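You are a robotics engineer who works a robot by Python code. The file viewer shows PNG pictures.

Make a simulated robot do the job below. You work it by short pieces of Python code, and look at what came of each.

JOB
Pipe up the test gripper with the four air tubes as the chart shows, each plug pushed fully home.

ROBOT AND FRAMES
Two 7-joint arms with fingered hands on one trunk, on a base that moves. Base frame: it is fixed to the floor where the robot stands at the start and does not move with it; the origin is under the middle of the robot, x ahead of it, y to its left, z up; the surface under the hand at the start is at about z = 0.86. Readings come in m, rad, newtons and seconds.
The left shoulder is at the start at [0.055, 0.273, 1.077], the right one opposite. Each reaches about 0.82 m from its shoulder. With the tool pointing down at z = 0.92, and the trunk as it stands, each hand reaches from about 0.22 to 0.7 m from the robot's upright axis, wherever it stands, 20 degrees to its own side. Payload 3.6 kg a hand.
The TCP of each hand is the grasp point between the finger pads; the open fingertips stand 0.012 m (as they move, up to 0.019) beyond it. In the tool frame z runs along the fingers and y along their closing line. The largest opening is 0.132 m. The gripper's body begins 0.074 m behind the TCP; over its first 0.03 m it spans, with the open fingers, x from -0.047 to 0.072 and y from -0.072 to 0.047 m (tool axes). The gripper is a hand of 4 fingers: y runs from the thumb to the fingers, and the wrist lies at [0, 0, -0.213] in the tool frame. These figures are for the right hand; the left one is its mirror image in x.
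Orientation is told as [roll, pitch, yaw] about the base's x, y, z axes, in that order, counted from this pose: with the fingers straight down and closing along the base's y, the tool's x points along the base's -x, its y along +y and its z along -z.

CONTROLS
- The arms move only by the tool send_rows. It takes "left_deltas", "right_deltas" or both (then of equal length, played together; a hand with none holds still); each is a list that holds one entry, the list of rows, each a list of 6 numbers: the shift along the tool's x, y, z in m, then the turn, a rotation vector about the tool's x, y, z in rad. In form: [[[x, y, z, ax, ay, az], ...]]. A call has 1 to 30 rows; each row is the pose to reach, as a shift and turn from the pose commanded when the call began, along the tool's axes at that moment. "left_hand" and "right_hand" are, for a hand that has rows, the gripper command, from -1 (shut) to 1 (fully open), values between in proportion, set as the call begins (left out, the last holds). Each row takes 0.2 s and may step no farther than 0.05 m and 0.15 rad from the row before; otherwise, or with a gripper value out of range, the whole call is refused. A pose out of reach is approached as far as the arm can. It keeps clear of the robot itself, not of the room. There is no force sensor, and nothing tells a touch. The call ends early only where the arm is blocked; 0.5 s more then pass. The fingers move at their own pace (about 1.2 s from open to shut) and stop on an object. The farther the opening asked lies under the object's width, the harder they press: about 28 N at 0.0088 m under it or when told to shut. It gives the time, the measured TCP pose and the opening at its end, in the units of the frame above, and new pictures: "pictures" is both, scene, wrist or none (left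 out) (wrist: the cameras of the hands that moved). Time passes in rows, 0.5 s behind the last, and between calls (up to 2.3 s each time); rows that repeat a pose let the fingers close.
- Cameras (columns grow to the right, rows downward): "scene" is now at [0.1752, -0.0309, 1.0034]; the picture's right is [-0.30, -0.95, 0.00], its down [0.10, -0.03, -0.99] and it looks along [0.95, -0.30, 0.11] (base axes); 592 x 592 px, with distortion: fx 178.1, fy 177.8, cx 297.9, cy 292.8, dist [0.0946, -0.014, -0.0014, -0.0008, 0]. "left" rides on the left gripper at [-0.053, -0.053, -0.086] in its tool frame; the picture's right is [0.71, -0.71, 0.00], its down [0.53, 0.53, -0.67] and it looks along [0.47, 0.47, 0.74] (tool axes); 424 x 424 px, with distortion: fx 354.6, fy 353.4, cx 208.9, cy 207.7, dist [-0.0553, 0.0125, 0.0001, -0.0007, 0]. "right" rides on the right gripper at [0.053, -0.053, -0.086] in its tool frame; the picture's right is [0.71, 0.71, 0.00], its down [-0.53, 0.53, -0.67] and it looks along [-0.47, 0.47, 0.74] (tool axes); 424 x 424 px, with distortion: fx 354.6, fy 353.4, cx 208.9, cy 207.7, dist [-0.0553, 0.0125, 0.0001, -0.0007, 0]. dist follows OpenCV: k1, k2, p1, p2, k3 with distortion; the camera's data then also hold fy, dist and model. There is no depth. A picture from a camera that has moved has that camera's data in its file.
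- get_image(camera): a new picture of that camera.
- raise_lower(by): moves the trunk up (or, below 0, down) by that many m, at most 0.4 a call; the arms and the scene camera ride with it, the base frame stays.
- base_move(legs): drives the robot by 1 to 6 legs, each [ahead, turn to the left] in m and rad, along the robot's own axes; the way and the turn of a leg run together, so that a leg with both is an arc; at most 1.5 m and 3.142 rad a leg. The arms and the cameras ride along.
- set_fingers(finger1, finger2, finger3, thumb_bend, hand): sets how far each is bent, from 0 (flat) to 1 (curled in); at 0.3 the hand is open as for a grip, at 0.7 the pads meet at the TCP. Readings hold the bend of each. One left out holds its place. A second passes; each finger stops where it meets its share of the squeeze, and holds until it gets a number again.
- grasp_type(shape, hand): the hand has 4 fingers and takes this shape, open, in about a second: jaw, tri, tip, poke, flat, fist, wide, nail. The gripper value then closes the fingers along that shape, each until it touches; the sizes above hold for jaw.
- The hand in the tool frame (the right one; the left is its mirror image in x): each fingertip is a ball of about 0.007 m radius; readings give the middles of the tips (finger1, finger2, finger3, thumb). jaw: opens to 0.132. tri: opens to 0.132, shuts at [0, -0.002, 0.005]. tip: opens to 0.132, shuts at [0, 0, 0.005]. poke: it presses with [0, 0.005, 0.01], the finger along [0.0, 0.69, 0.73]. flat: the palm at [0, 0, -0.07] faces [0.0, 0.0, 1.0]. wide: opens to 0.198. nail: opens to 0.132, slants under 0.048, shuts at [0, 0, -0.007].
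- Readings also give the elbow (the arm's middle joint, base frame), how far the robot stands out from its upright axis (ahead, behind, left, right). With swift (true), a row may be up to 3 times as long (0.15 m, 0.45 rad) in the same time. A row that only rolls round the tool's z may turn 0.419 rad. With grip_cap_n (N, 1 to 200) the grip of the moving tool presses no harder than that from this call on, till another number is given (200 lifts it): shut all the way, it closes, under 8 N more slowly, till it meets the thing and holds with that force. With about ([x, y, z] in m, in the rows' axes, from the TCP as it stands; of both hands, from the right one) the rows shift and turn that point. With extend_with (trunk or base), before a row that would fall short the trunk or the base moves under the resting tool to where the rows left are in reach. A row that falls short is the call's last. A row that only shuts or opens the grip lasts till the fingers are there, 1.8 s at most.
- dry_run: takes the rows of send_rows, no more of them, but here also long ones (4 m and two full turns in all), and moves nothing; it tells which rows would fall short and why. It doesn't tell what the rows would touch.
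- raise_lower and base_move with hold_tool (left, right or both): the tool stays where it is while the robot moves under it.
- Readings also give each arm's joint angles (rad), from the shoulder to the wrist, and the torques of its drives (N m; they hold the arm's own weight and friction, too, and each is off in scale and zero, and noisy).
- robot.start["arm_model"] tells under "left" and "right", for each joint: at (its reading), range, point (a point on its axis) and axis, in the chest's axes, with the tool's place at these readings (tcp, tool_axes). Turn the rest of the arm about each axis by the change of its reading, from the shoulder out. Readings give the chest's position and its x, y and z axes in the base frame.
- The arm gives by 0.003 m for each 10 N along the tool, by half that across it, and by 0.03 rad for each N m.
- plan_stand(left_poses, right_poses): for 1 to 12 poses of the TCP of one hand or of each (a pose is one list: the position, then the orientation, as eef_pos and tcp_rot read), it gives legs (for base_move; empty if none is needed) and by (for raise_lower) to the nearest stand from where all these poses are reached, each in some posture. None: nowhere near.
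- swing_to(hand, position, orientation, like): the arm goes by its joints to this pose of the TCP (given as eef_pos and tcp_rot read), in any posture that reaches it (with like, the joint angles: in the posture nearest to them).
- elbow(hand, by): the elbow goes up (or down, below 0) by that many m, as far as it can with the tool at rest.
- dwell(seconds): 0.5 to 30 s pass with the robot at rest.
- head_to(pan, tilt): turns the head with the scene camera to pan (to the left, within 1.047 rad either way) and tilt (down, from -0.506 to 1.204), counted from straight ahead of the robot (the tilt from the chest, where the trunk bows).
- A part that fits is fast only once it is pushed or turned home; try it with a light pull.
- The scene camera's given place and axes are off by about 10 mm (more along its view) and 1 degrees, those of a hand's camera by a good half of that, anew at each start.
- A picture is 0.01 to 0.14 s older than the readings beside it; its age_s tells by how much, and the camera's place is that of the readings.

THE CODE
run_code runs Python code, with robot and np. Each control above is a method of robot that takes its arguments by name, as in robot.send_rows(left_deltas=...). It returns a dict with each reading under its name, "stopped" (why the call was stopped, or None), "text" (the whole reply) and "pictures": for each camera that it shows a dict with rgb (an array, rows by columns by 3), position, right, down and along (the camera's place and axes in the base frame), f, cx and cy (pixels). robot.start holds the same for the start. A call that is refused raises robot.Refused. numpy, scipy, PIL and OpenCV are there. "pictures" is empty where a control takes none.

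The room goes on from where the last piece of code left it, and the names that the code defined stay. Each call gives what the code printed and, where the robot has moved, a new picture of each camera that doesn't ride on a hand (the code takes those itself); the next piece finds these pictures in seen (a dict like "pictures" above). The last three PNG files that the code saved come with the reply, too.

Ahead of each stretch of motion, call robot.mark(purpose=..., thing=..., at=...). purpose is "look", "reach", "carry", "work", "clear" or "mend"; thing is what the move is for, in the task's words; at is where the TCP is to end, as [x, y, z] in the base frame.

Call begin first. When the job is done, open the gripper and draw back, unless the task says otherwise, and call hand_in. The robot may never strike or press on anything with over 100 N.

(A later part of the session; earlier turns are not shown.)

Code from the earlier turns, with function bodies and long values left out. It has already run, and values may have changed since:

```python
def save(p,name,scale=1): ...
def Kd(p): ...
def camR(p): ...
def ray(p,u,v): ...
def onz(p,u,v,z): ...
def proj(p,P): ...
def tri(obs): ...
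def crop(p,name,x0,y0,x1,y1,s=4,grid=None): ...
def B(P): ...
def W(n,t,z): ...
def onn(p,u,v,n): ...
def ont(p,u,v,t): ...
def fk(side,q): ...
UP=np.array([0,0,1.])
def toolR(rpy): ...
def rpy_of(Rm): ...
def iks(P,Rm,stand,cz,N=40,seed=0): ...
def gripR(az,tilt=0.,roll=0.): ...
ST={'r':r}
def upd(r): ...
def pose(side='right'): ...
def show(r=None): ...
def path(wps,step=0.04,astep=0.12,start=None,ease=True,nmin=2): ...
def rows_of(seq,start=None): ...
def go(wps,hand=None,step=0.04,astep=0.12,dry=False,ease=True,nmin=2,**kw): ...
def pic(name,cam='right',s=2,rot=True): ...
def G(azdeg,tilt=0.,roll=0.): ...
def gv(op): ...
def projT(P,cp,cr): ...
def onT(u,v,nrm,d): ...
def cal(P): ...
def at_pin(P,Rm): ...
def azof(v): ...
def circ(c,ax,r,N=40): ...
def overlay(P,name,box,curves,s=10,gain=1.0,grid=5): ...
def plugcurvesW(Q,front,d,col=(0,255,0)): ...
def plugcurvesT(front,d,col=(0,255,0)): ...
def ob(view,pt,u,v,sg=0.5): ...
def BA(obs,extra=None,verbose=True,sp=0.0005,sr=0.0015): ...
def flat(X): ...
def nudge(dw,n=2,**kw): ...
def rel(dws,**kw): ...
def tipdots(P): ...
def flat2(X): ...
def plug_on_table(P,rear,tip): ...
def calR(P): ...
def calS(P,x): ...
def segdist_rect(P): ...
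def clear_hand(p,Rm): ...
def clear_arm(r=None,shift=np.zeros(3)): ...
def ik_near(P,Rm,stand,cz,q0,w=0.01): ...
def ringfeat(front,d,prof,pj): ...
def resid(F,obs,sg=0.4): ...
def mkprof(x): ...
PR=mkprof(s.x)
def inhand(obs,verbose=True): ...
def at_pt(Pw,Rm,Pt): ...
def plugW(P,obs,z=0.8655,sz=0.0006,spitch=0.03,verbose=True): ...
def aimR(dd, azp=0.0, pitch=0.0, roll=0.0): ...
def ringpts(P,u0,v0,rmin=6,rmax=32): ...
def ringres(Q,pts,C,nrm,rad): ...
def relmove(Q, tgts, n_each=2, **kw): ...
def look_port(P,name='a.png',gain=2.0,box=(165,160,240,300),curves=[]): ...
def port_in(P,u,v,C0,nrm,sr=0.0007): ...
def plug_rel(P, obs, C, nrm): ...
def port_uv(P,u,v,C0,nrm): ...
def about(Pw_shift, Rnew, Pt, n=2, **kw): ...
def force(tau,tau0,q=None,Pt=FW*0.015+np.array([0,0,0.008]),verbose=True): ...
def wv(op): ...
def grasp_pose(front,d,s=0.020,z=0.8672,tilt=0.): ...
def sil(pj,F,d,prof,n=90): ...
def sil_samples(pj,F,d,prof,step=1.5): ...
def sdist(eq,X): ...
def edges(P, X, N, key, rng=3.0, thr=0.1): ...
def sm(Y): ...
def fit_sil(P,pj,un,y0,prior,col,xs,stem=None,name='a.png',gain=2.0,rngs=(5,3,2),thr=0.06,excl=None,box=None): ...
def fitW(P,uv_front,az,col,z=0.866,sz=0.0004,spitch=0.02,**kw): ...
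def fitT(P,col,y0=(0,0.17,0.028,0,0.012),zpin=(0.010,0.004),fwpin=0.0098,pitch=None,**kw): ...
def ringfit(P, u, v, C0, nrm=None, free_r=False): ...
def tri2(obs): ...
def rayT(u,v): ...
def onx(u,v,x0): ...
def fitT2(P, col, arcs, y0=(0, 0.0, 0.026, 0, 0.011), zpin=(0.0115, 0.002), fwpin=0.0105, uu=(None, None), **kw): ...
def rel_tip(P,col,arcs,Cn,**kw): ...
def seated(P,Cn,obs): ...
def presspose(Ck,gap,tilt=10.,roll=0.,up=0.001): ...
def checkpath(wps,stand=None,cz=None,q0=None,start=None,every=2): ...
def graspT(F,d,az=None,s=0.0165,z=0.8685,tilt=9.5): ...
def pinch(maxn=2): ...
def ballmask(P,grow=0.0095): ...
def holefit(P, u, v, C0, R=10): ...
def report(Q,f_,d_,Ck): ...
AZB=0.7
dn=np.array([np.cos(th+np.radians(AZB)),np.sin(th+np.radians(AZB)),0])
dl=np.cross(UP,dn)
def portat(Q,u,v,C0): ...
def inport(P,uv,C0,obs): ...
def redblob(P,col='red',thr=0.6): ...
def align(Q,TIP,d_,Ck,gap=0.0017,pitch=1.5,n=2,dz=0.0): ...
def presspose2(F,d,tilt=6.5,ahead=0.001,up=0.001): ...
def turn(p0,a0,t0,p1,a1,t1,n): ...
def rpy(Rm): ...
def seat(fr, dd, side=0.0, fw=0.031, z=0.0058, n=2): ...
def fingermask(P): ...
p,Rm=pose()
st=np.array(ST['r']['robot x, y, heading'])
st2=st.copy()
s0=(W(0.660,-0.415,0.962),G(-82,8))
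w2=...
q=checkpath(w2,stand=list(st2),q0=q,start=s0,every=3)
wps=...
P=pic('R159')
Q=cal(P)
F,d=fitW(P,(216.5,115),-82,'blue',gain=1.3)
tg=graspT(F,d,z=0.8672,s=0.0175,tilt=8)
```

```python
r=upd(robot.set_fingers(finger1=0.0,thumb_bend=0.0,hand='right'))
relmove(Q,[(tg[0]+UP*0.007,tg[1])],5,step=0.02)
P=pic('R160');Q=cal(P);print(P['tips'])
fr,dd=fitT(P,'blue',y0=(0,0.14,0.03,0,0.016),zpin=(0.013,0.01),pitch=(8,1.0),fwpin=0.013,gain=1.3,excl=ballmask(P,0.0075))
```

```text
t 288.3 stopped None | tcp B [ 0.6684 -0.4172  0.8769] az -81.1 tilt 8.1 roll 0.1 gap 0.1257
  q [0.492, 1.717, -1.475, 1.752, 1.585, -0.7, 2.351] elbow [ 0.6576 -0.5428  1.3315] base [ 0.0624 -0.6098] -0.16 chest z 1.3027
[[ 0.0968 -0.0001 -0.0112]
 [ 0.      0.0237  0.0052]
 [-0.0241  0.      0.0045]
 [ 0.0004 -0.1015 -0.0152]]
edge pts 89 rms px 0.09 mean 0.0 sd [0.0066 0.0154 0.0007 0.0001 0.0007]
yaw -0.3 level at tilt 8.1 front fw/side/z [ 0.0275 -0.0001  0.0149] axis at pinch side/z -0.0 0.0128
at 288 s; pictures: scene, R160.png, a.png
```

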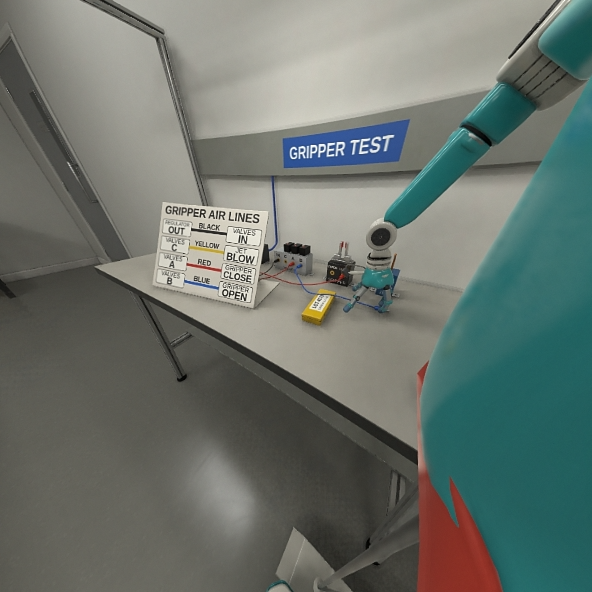

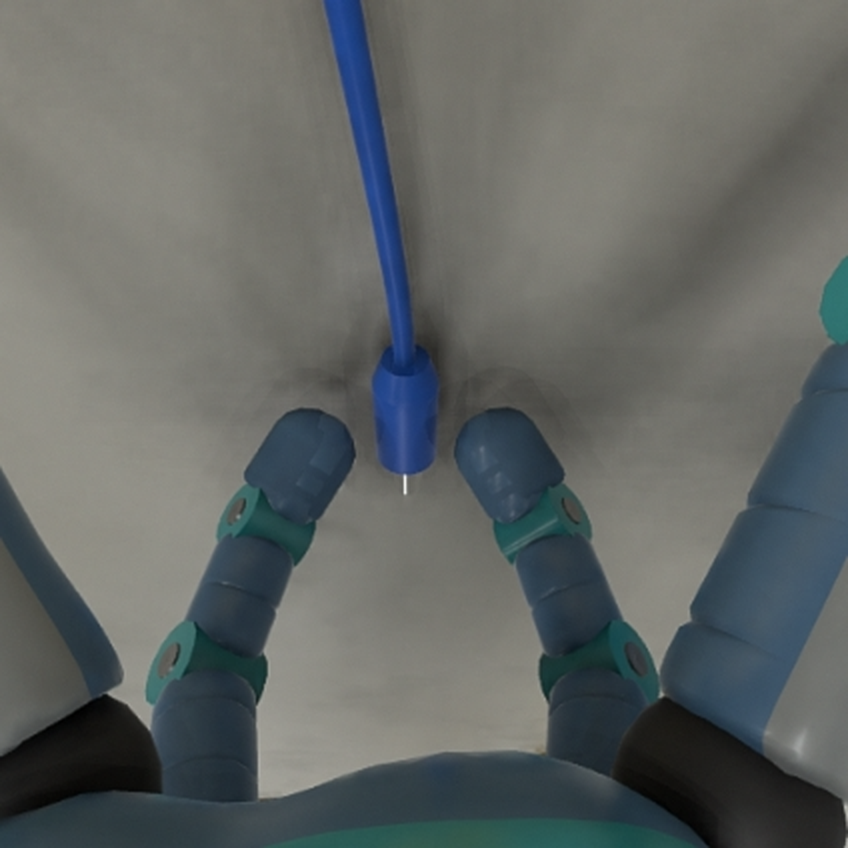

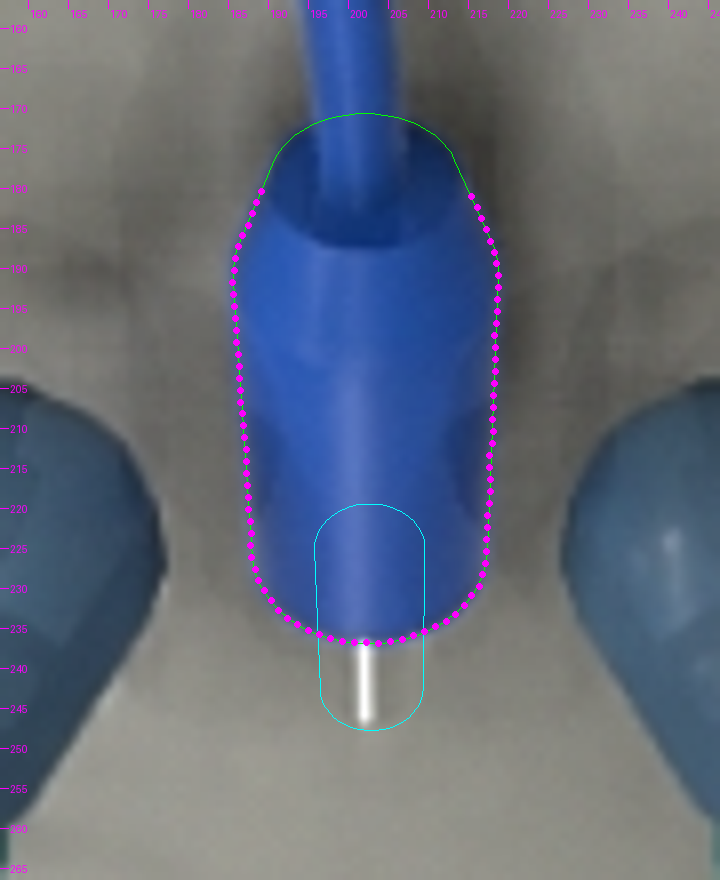

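```python
r=seat(fr,dd,side=0.0002,fw=0.031,z=0.0058)
cmd=pose()
pinch()
P=pic('R161');show()
look_port(P,gain=1.5)
```

```text
shift [-0.592   2.4389 -7.4732]
t 289.2 stopped None | tcp B [ 0.6673 -0.4122  0.8706] az -81.0 tilt 8.1 roll 0.1 gap 0.125
  q [0.49, 1.695, -1.475, 1.735, 1.576, -0.698, 2.358] elbow [ 0.6535 -0.5424  1.3266] base [ 0.0624 -0.6098] -0.16 chest z 1.3027
rho [0.019  0.0192] z [0.0072 0.0073] tcp z 0.8729
rho [0.0165 0.017 ] z [0.0091 0.0078] tcp z 0.8745
t 291.0 stopped None | tcp B [ 0.6666 -0.4137  0.8745] az -81.0 tilt 8.1 roll 0.2 gap 0.125
  q [0.494, 1.703, -1.473, 1.742, 1.578, -0.707, 2.36] elbow [ 0.6548 -0.5424  1.3278] base [ 0.0624 -0.6098] -0.16 chest z 1.3038
at 291 s; pictures: scene, R161.png, a.png
```

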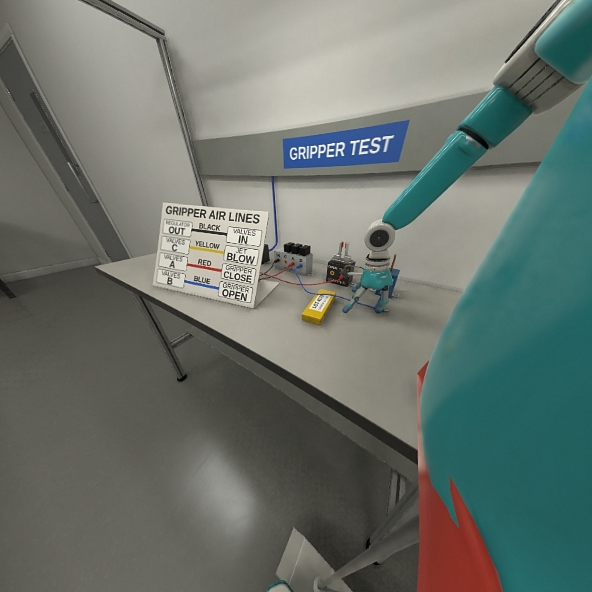

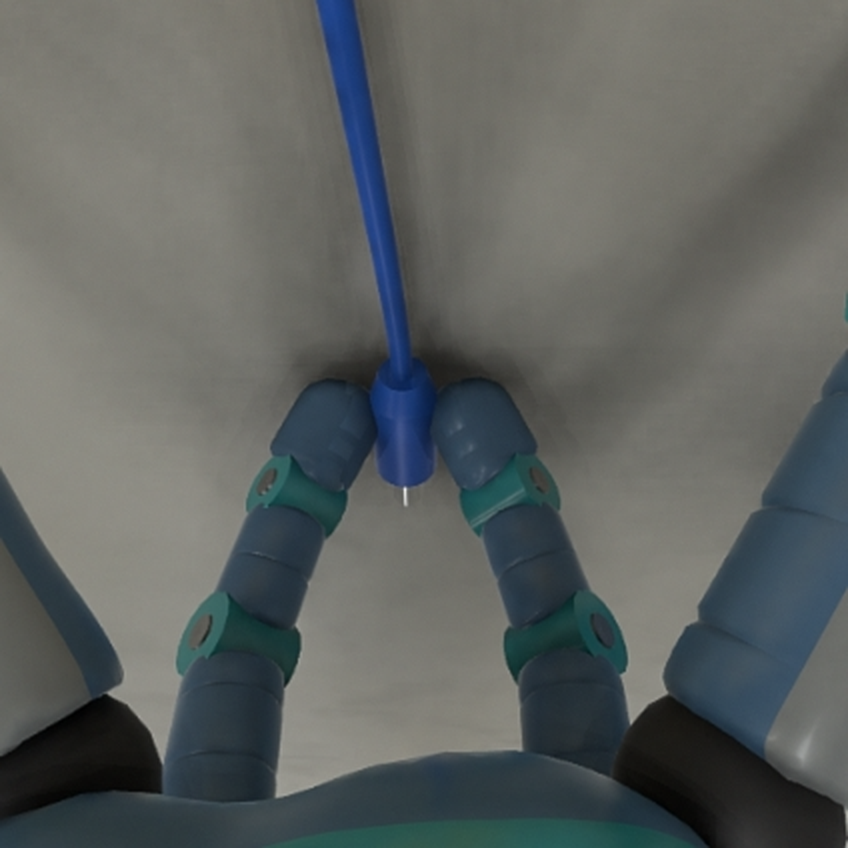

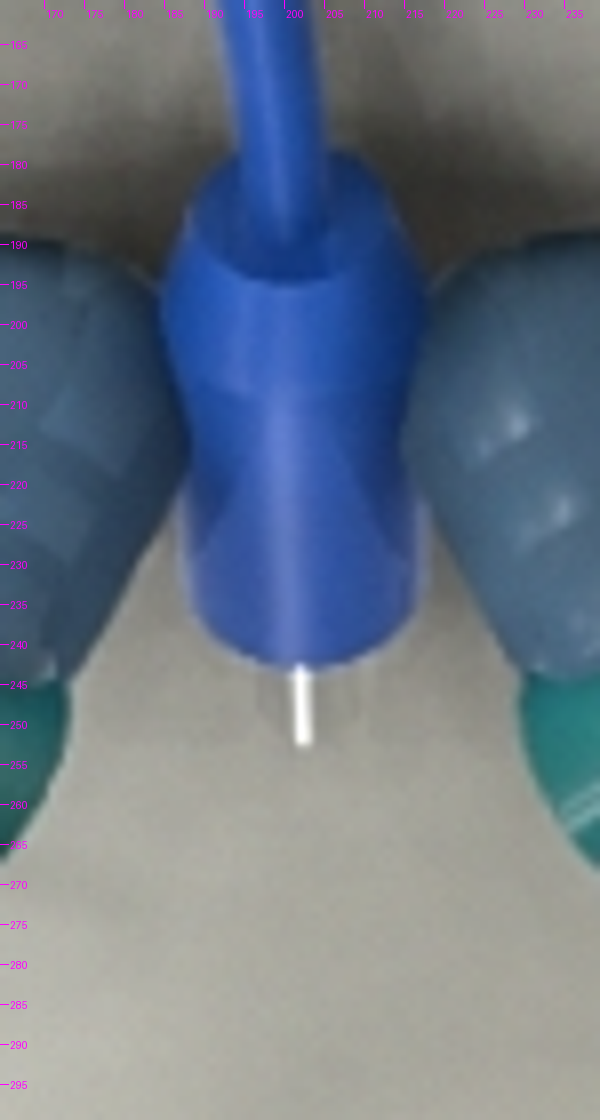

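```python
robot.mark(purpose='carry',thing='blue tube, second plug to gripper OPEN',at=[float(x) for x in W(0.716,-0.2334,0.916)])
seq=[(cmd[0]+UP*0.003,cmd[1]),(cmd[0]+UP*0.006,cmd[1]),(cmd[0]+UP*0.014,cmd[1])]+path([(W(0.672,-0.385,0.925),G(-68,4))],0.025,0.12,start=(cmd[0]+UP*0.014,cmd[1]),ease=False)
r=upd(robot.send_rows(right_deltas=[rows_of(seq,cmd)]));show()
P=pic('R162');look_port(P,gain=1.5)
T=np.array(r['right_fingertips']);print(np.hypot(T[1:3,0],T[1:3,1]))
```

```text
t 292.5 stopped None | tcp B [ 0.6697 -0.3852  0.9265] az -68.0 tilt 3.8 roll -0.2 gap 0.125
  q [0.538, 1.82, -1.408, 1.817, 1.651, -0.731, 2.084] elbow [ 0.654  -0.5561  1.3658] base [ 0.0624 -0.6098] -0.16 chest z 1.3028
[0.0153 0.0154]
at 292 s; pictures: scene, R162.png, a.png
```

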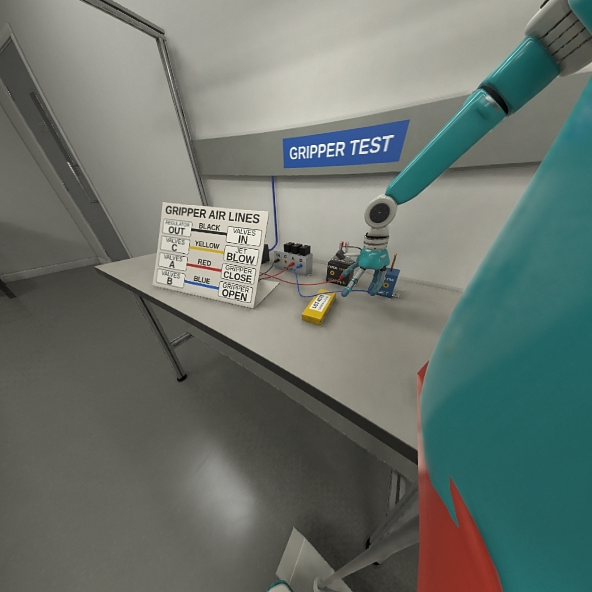

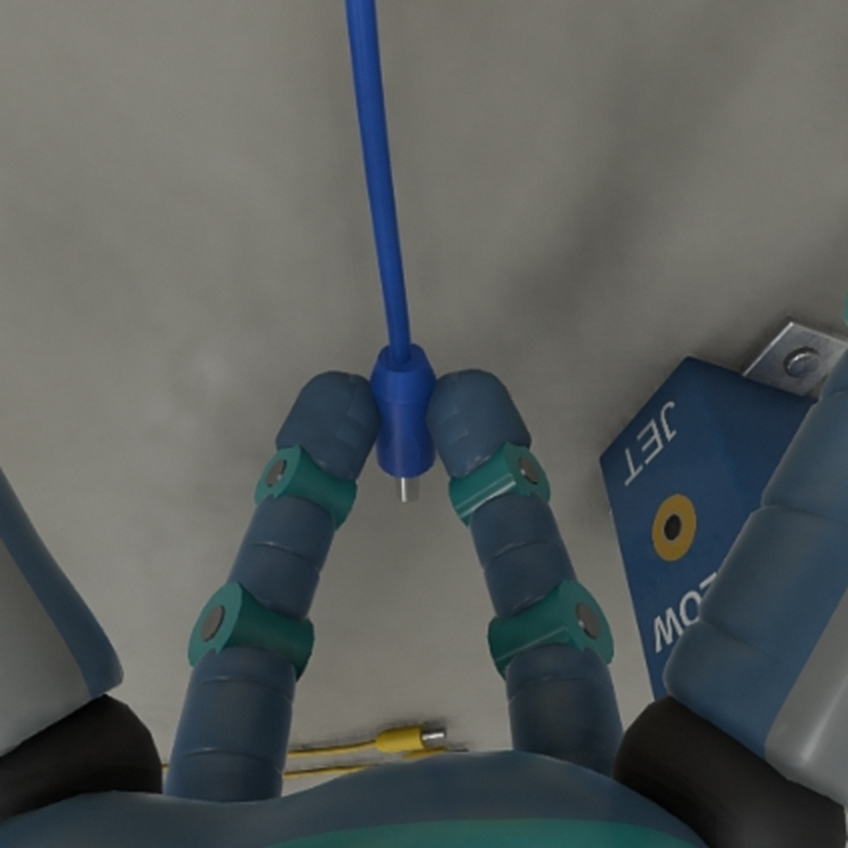

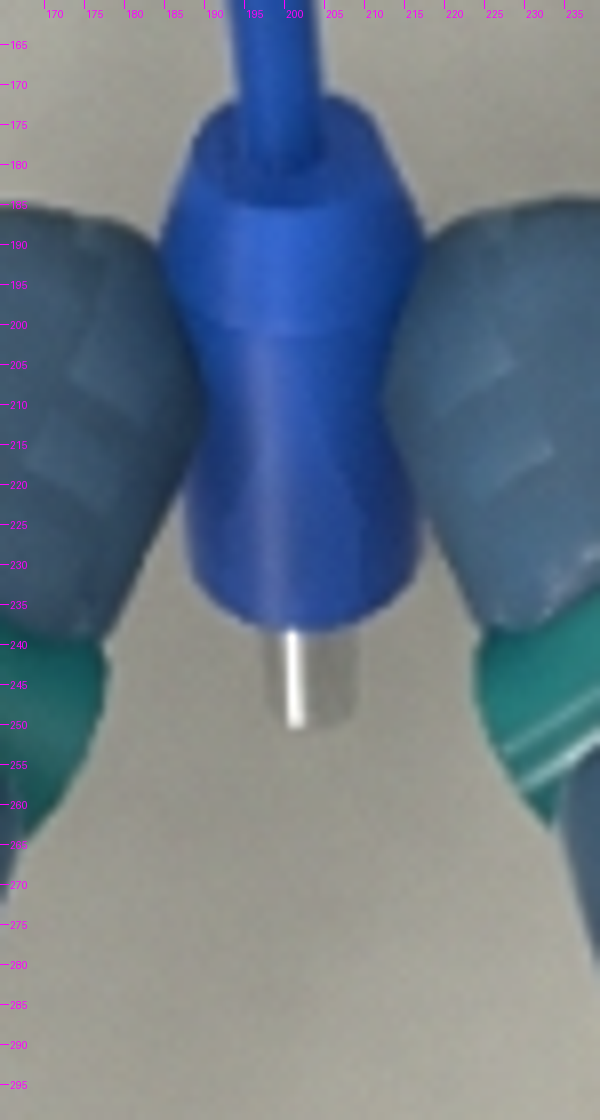

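```python
f_,d_=fitT2(P,'blue',(185.5,201.2,238.6,250.9),y0=(0,0.1,0.027,0,0.014),uu=(197,209.6),excl=ballmask(P,0.0075),gain=1.3,name='b.png')
print('BLOW by height',B(onz(cal(P),336.5,263.5,0.9037)))
TIP=f_+d_*PR[3][0]
Rm=aimR(d_,AZB,1.5);C0=W(0.7605,-0.2334,0.9035);tg=at_pt(C0-dn*0.008+UP*0.001,Rm,TIP);print(B(tg[0]))
go([(W(0.680,-0.32,0.935),G(-38,4)),(W(0.695,-0.25,0.927),G(-6,4)),tg],step=0.03,astep=0.13)
P=pic('R163');look_port(P,gain=1.5)
T=np.array(ST['r']['right_fingertips']);print(np.hypot(T[1:3,0],T[1:3,1]))
```

```text
edge pts 41 rms px 0.13 mean -0.02 sd [0.0048 0.0129 0.0008 0.0001 0.0007]
yaw 0.8 level at tilt 4.0 front fw/side/z [ 0.0282 -0.0002  0.0144] axis at pinch side/z -0.0004 0.0131 arc res [ 0.3  0.2 -0.3  0.7 -0.2  0.4]
BLOW by height [ 0.7612 -0.425   0.9037]
hand az -0.1 tilt 5.5
[ 0.7102 -0.2334  0.9158]
t 295.3 stopped None | tcp B [ 0.7127 -0.2337  0.9134] az -0.2 tilt 5.7 roll -0.0 gap 0.125
  q [0.712, 1.447, -1.297, 1.258, 1.635, -0.963, 0.763] elbow [ 0.6385 -0.4724  1.2851] base [ 0.0624 -0.6098] -0.16 chest z 1.306
[0.0153 0.0154]
at 295 s; pictures: scene, b.png, R163.png, a.png
```

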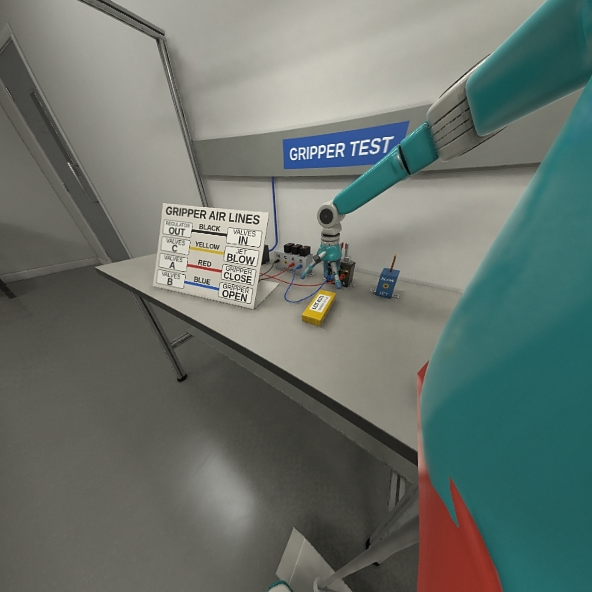

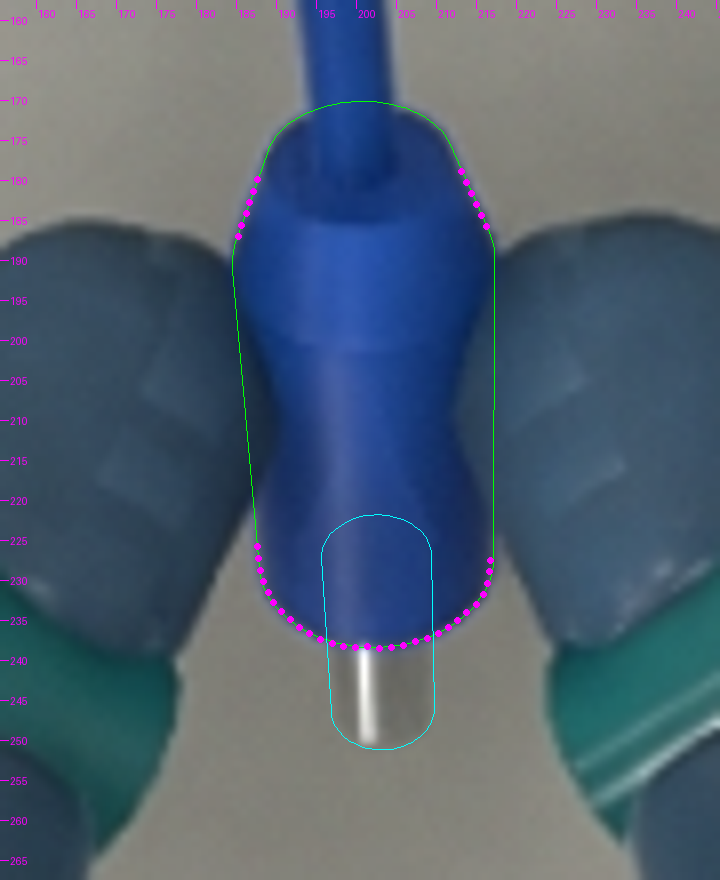

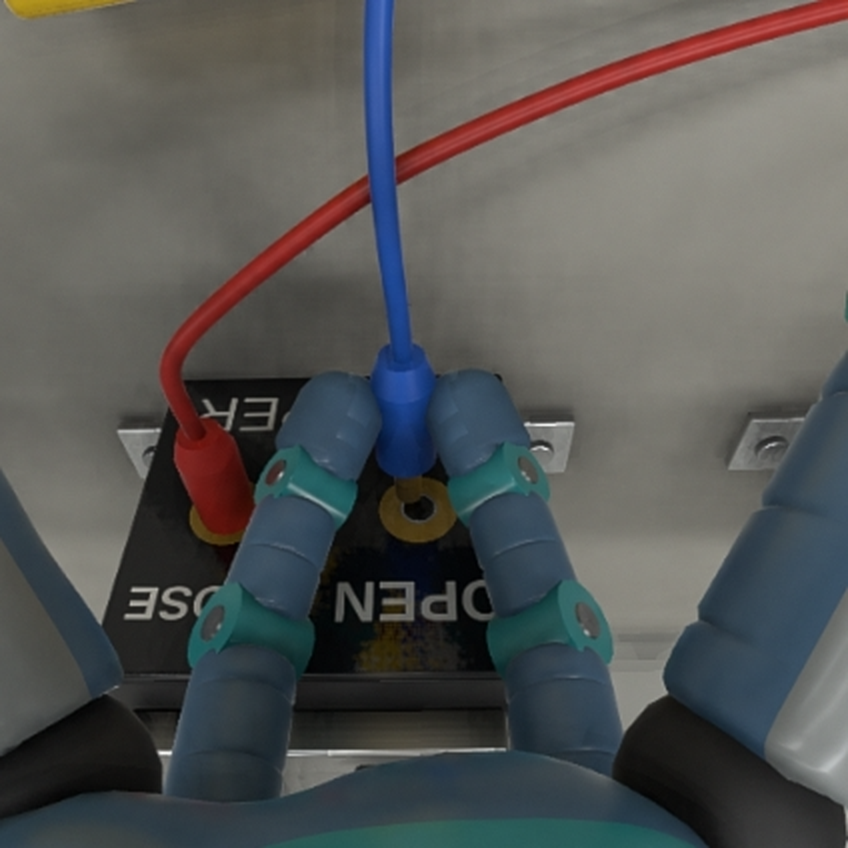

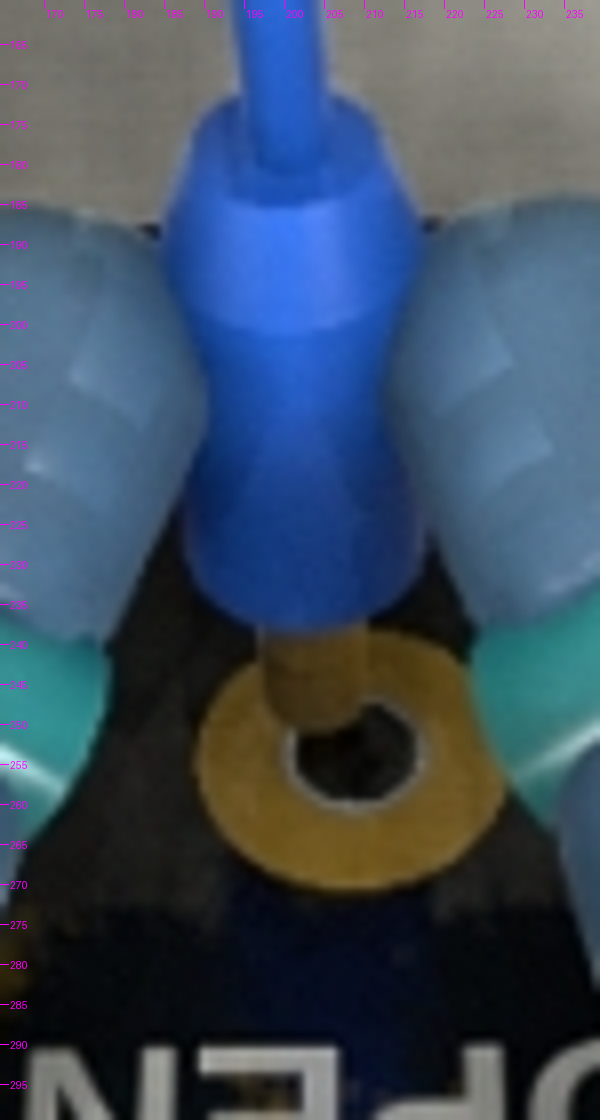

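```python
Q=cal(P)
f_,d_=fitT2(P,'blue',(185.3,201.0,238.6,251.0),y0=(0,0.07,0.028,0,0.014),uu=(197,210.3),excl=ballmask(P,0.0075),gain=1.3)
Ch,rh=holefit(P,208.8,253.1,C0);print('hole',B(Ch),rh,proj(Q,Ch[None]))
Cr,rr_,n_,uv=ringfit(P,208.8,254,C0);print('ring',B(Cr),rr_,n_,uv)
o=ray(Q,209,253)[0]
print('depth by hole',B(o+(Ch-o)*0.003325/rh),'by ring',B(o+(Cr-o)*0.0091/rr_),'foot',B(onz(Q,120,189.5,0.8603)),B(onz(Q,218,187,0.8603)))
TIP=report(Q,f_,d_,Ch)
```

```text
edge pts 36 rms px 0.11 mean 0.0 sd [0.0048 0.0138 0.0008 0.0001 0.0007]
yaw 1.2 level at tilt 3.8 front fw/side/z [ 0.0276 -0.      0.0137] axis at pinch side/z -0.0004 0.0126 arc res [ 0.3  0.4  0.1  1.2  0.5 -0. ]
hole [ 0.7605 -0.2308  0.9032] 0.002711784518085905 [[210.1413 254.5133]]
ring [ 0.7605 -0.2313  0.9027] 0.009226067117842157 30 [208.8553 253.6124]
depth by hole [ 0.7904 -0.2305  0.8824] by ring [ 0.7587 -0.2313  0.9039] foot [ 0.7611 -0.2785  0.8603] [ 0.7598 -0.2262  0.8603]
tcp [ 0.7126 -0.2337  0.9136] port [ 0.7605 -0.2308  0.9032] | tip-port fwd/left/up mm [-6.2 -2.7 -0.1] plug yaw 1.1 pitch 1.8
at 295 s; pictures: a.png
```

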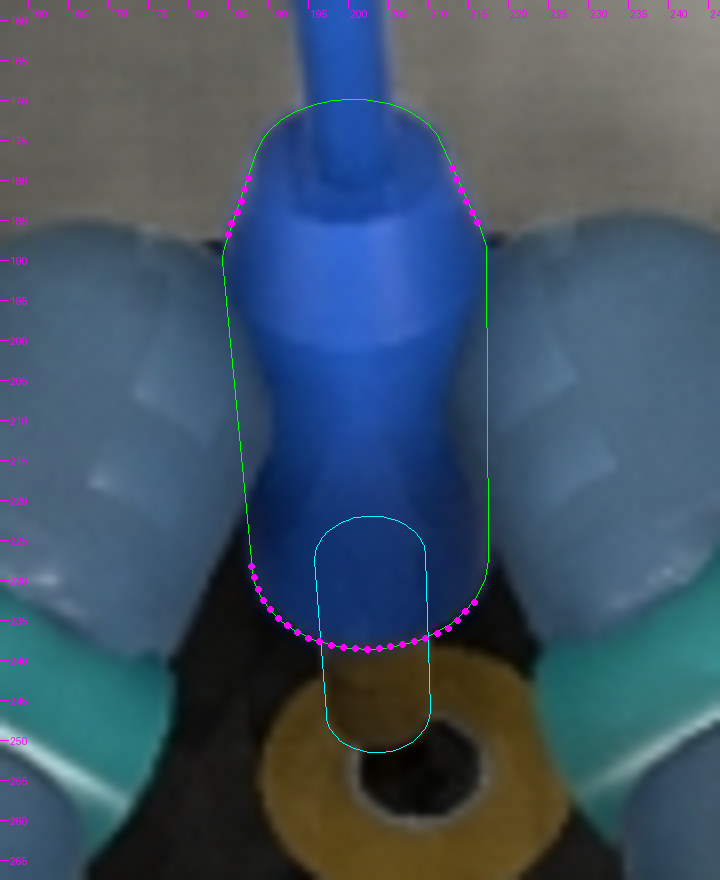

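```python
Ck=portat(Q,208.8,253.2,W(0.7597,-0.2313,0.9033));TIP=report(Q,f_,d_,Ck)
tg=align(Q,TIP,d_,Ck,pitch=1.8)
P=pic('R164');look_port(P,gain=1.8,box=(170,200,240,290))
tau0=np.array(ST['r']['right_joint torques'])
```

```text
tcp [ 0.7126 -0.2337  0.9136] port [ 0.7597 -0.2314  0.903 ] | tip-port fwd/left/up mm [-5.4 -2.1  0.1] plug yaw 1.1 pitch 1.8
t 296.0 stopped None | tcp B [ 0.7174 -0.2317  0.9147] az -0.5 tilt 5.7 roll 0.0 gap 0.125
  q [0.712, 1.438, -1.292, 1.23, 1.646, -0.97, 0.747] elbow [ 0.6391 -0.4721  1.284 ] base [ 0.0624 -0.6098] -0.16 chest z 1.306
at 296 s; pictures: scene, R164.png, a.png
```

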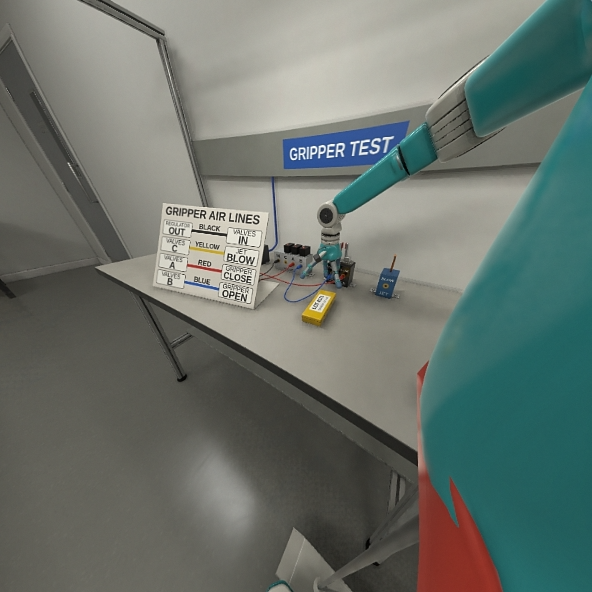

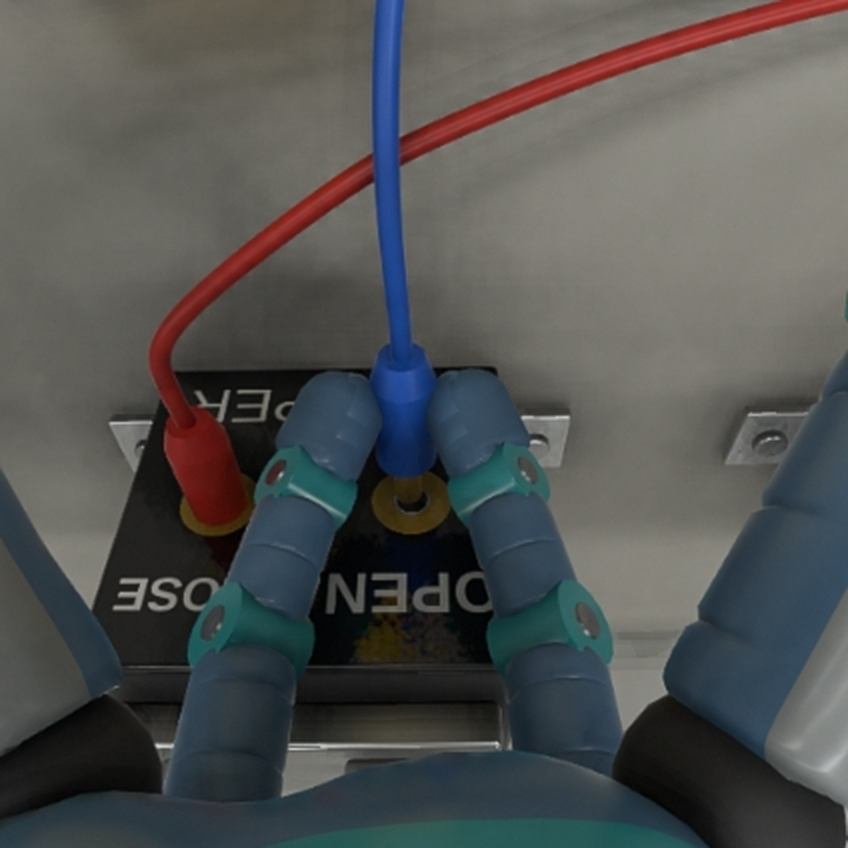

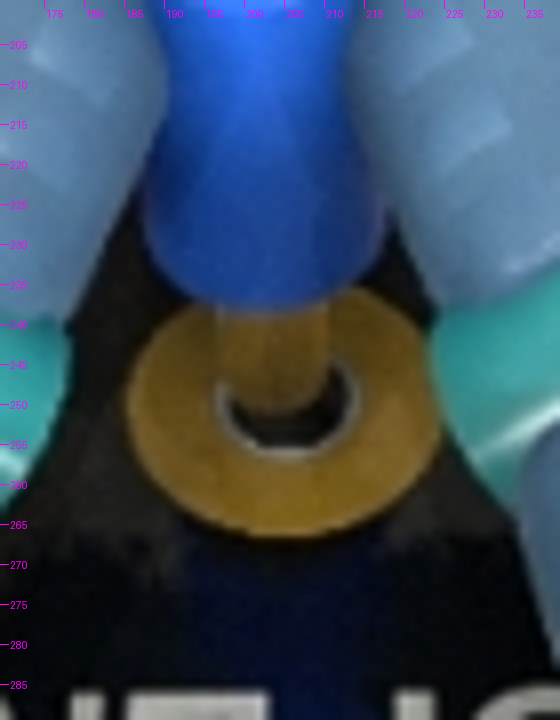

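```python
Q=cal(P)
Cr,rr_,n_,uv=ringfit(P,205.2,250,Ck);print('ring',B(Cr),rr_,n_,uv)
print('foot',B(onz(Q,110,184.6,0.8603)),B(onz(Q,242,183.2,0.8603)))
Ck2=portat(Q,205.2,249.3,Ck)
f_,d_=fitT2(P,'blue',(185.3,201.0,238.6,251.0),y0=(0,0.07,0.028,0,0.014),uu=(196.8,210.4),excl=ballmask(P,0.0075),gain=1.3)
TIP=report(Q,f_,d_,Ck2)
```

```text
ring [ 0.7597 -0.2316  0.9052] 0.008931033236148786 28 [205.4677 249.4835]
foot [ 0.7627 -0.2823  0.8603] [ 0.7629 -0.2123  0.8603]
edge pts 37 rms px 0.12 mean 0.0 sd [0.0053 0.0134 0.0008 0.0001 0.0007]
yaw 1.1 level at tilt 4.0 front fw/side/z [ 0.0273 -0.0001  0.0135] axis at pinch side/z -0.0004 0.0123 arc res [ 0.2  0.4  0.1  1.1  0.5 -0.6]
tcp [ 0.7174 -0.2322  0.9144] port [ 0.7597 -0.2317  0.9051] | tip-port fwd/left/up mm [-0.9 -0.7 -1. ] plug yaw 0.6 pitch 1.7
at 296 s; pictures: a.png
```

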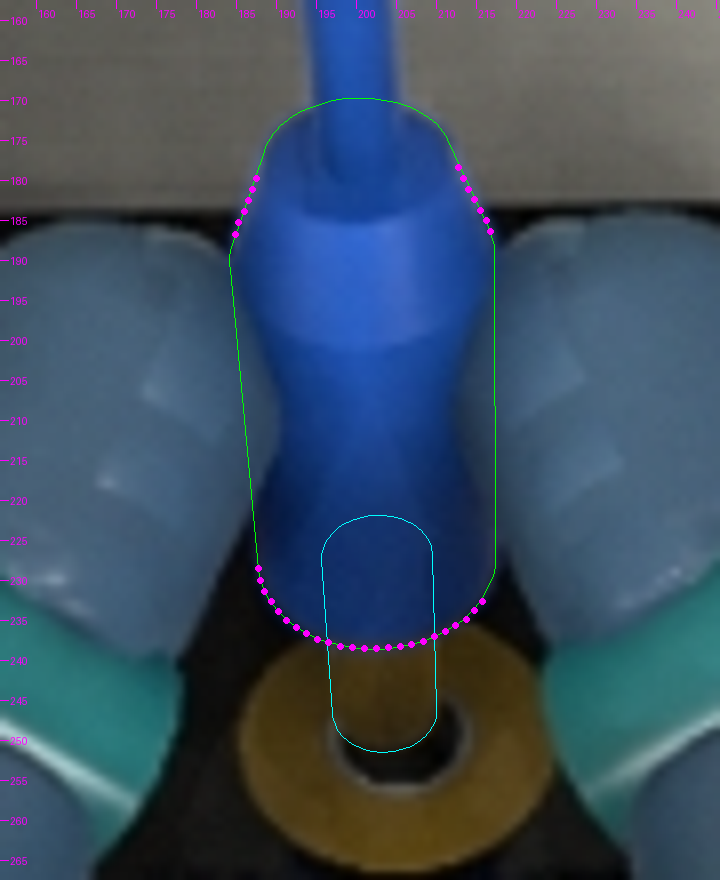

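```python
robot.mark(purpose='work',thing='blue plug into gripper OPEN',at=[float(x) for x in pose()[0]+dn*0.010])
e=dl*0.0007
r=rel([e+dn*0.0012,e+dn*0.004,e+dn*0.0075-dl*0.0002,e+dn*0.0115-dl*0.0005+UP*0.0002,e+dn*0.0155-dl*0.0009+UP*0.0004])
force(r['right_joint torques'],tau0)
P=pic('R165');look_port(P,gain=1.8,box=(165,160,240,290))
T=np.array(ST['r']['right_fingertips']);print(np.hypot(T[1:3,0],T[1:3,1]))
```

```text
t 297.4 stopped None | tcp B [ 0.7279 -0.2313  0.9153] az -0.6 tilt 5.4 roll -0.0 gap 0.1249
  q [0.707, 1.424, -1.279, 1.169, 1.677, -0.979, 0.682] elbow [ 0.6377 -0.4717  1.2801] base [ 0.0624 -0.6098] -0.16 chest z 1.3061
force on plug fwd/left/up [ 6.8  0.2 -2.9] resid [-0.9  1.3 -0.   0.4  0.   0.1 -0.1]
[0.0134 0.0149]
at 297 s; pictures: scene, R165.png, a.png
```

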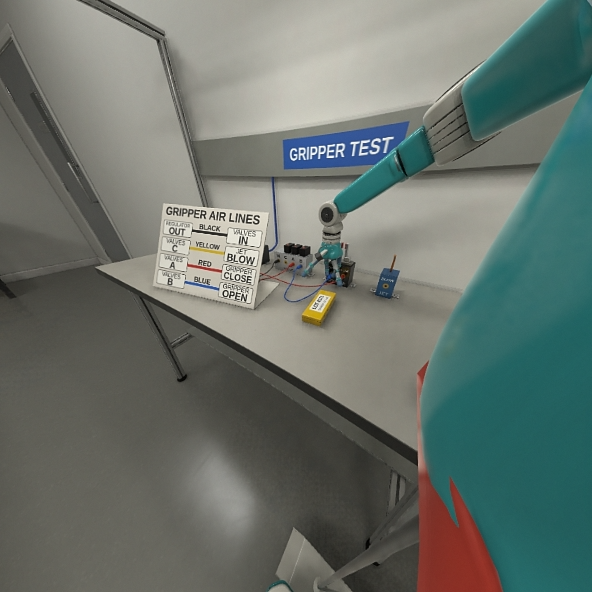

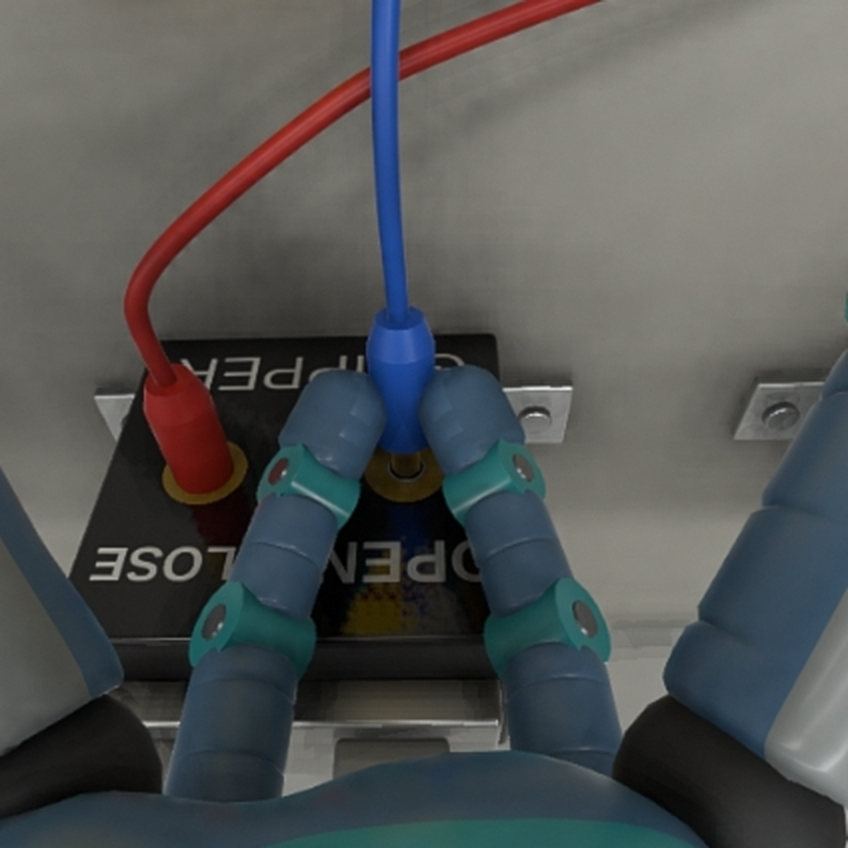

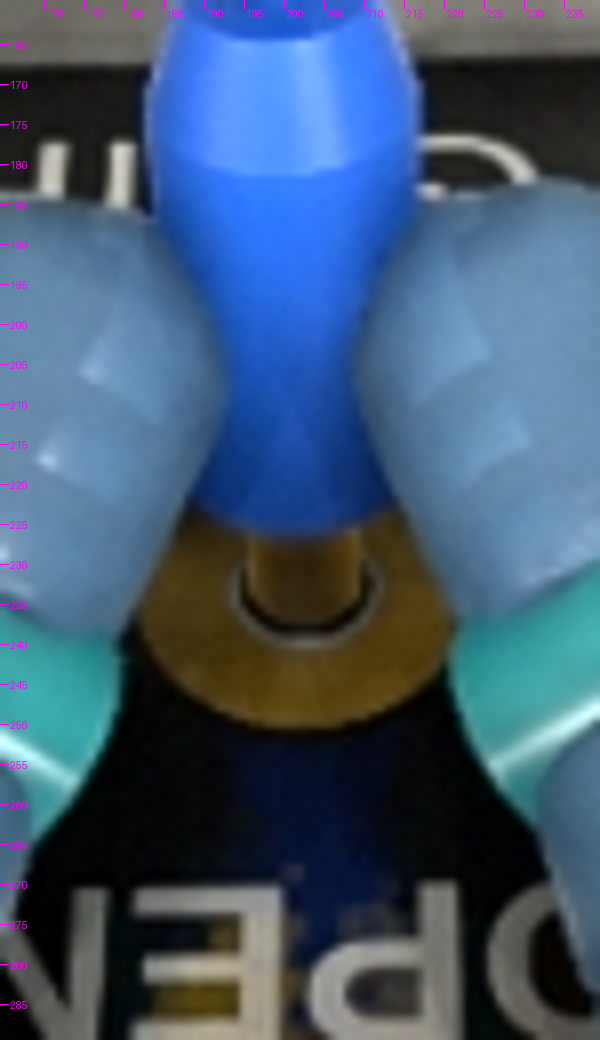

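```python
Q=cal(P)
print('foot',B(onz(Q,110,168.8,0.8603)),B(onz(Q,242,166.8,0.8603)))
Cr,rr_,n_,uv=ringfit(P,202.9,234,W(0.761,-0.2315,0.9035));print('ring',B(Cr),rr_,n_,uv)
Q,Ck3,F,d=inport(P,(202.9,233.0),W(0.7612,-0.2315,0.9035),[(164.5,187.3,212),(181.6,182.5,217.3),(226.5,None,None)])
look_port(P,gain=1.5,box=(165,140,240,260))
```

```text
foot [ 0.7618 -0.2795  0.8603] [ 0.7616 -0.2124  0.8603]
ring [ 0.761  -0.232   0.9033] 0.00911288419836839 11 [202.8627 232.9795]
gap mm 10.0 +- 0.5 off left/up mm [-0.12  0.34] yaw(left) -0.2 pitch(up) 8.1 chi2 14.7
port [ 0.7612 -0.232   0.9031] front in hand fw/side/z [ 0.0223 -0.0004  0.015 ] tcp to face 0.0335
at 297 s; pictures: a.png
```

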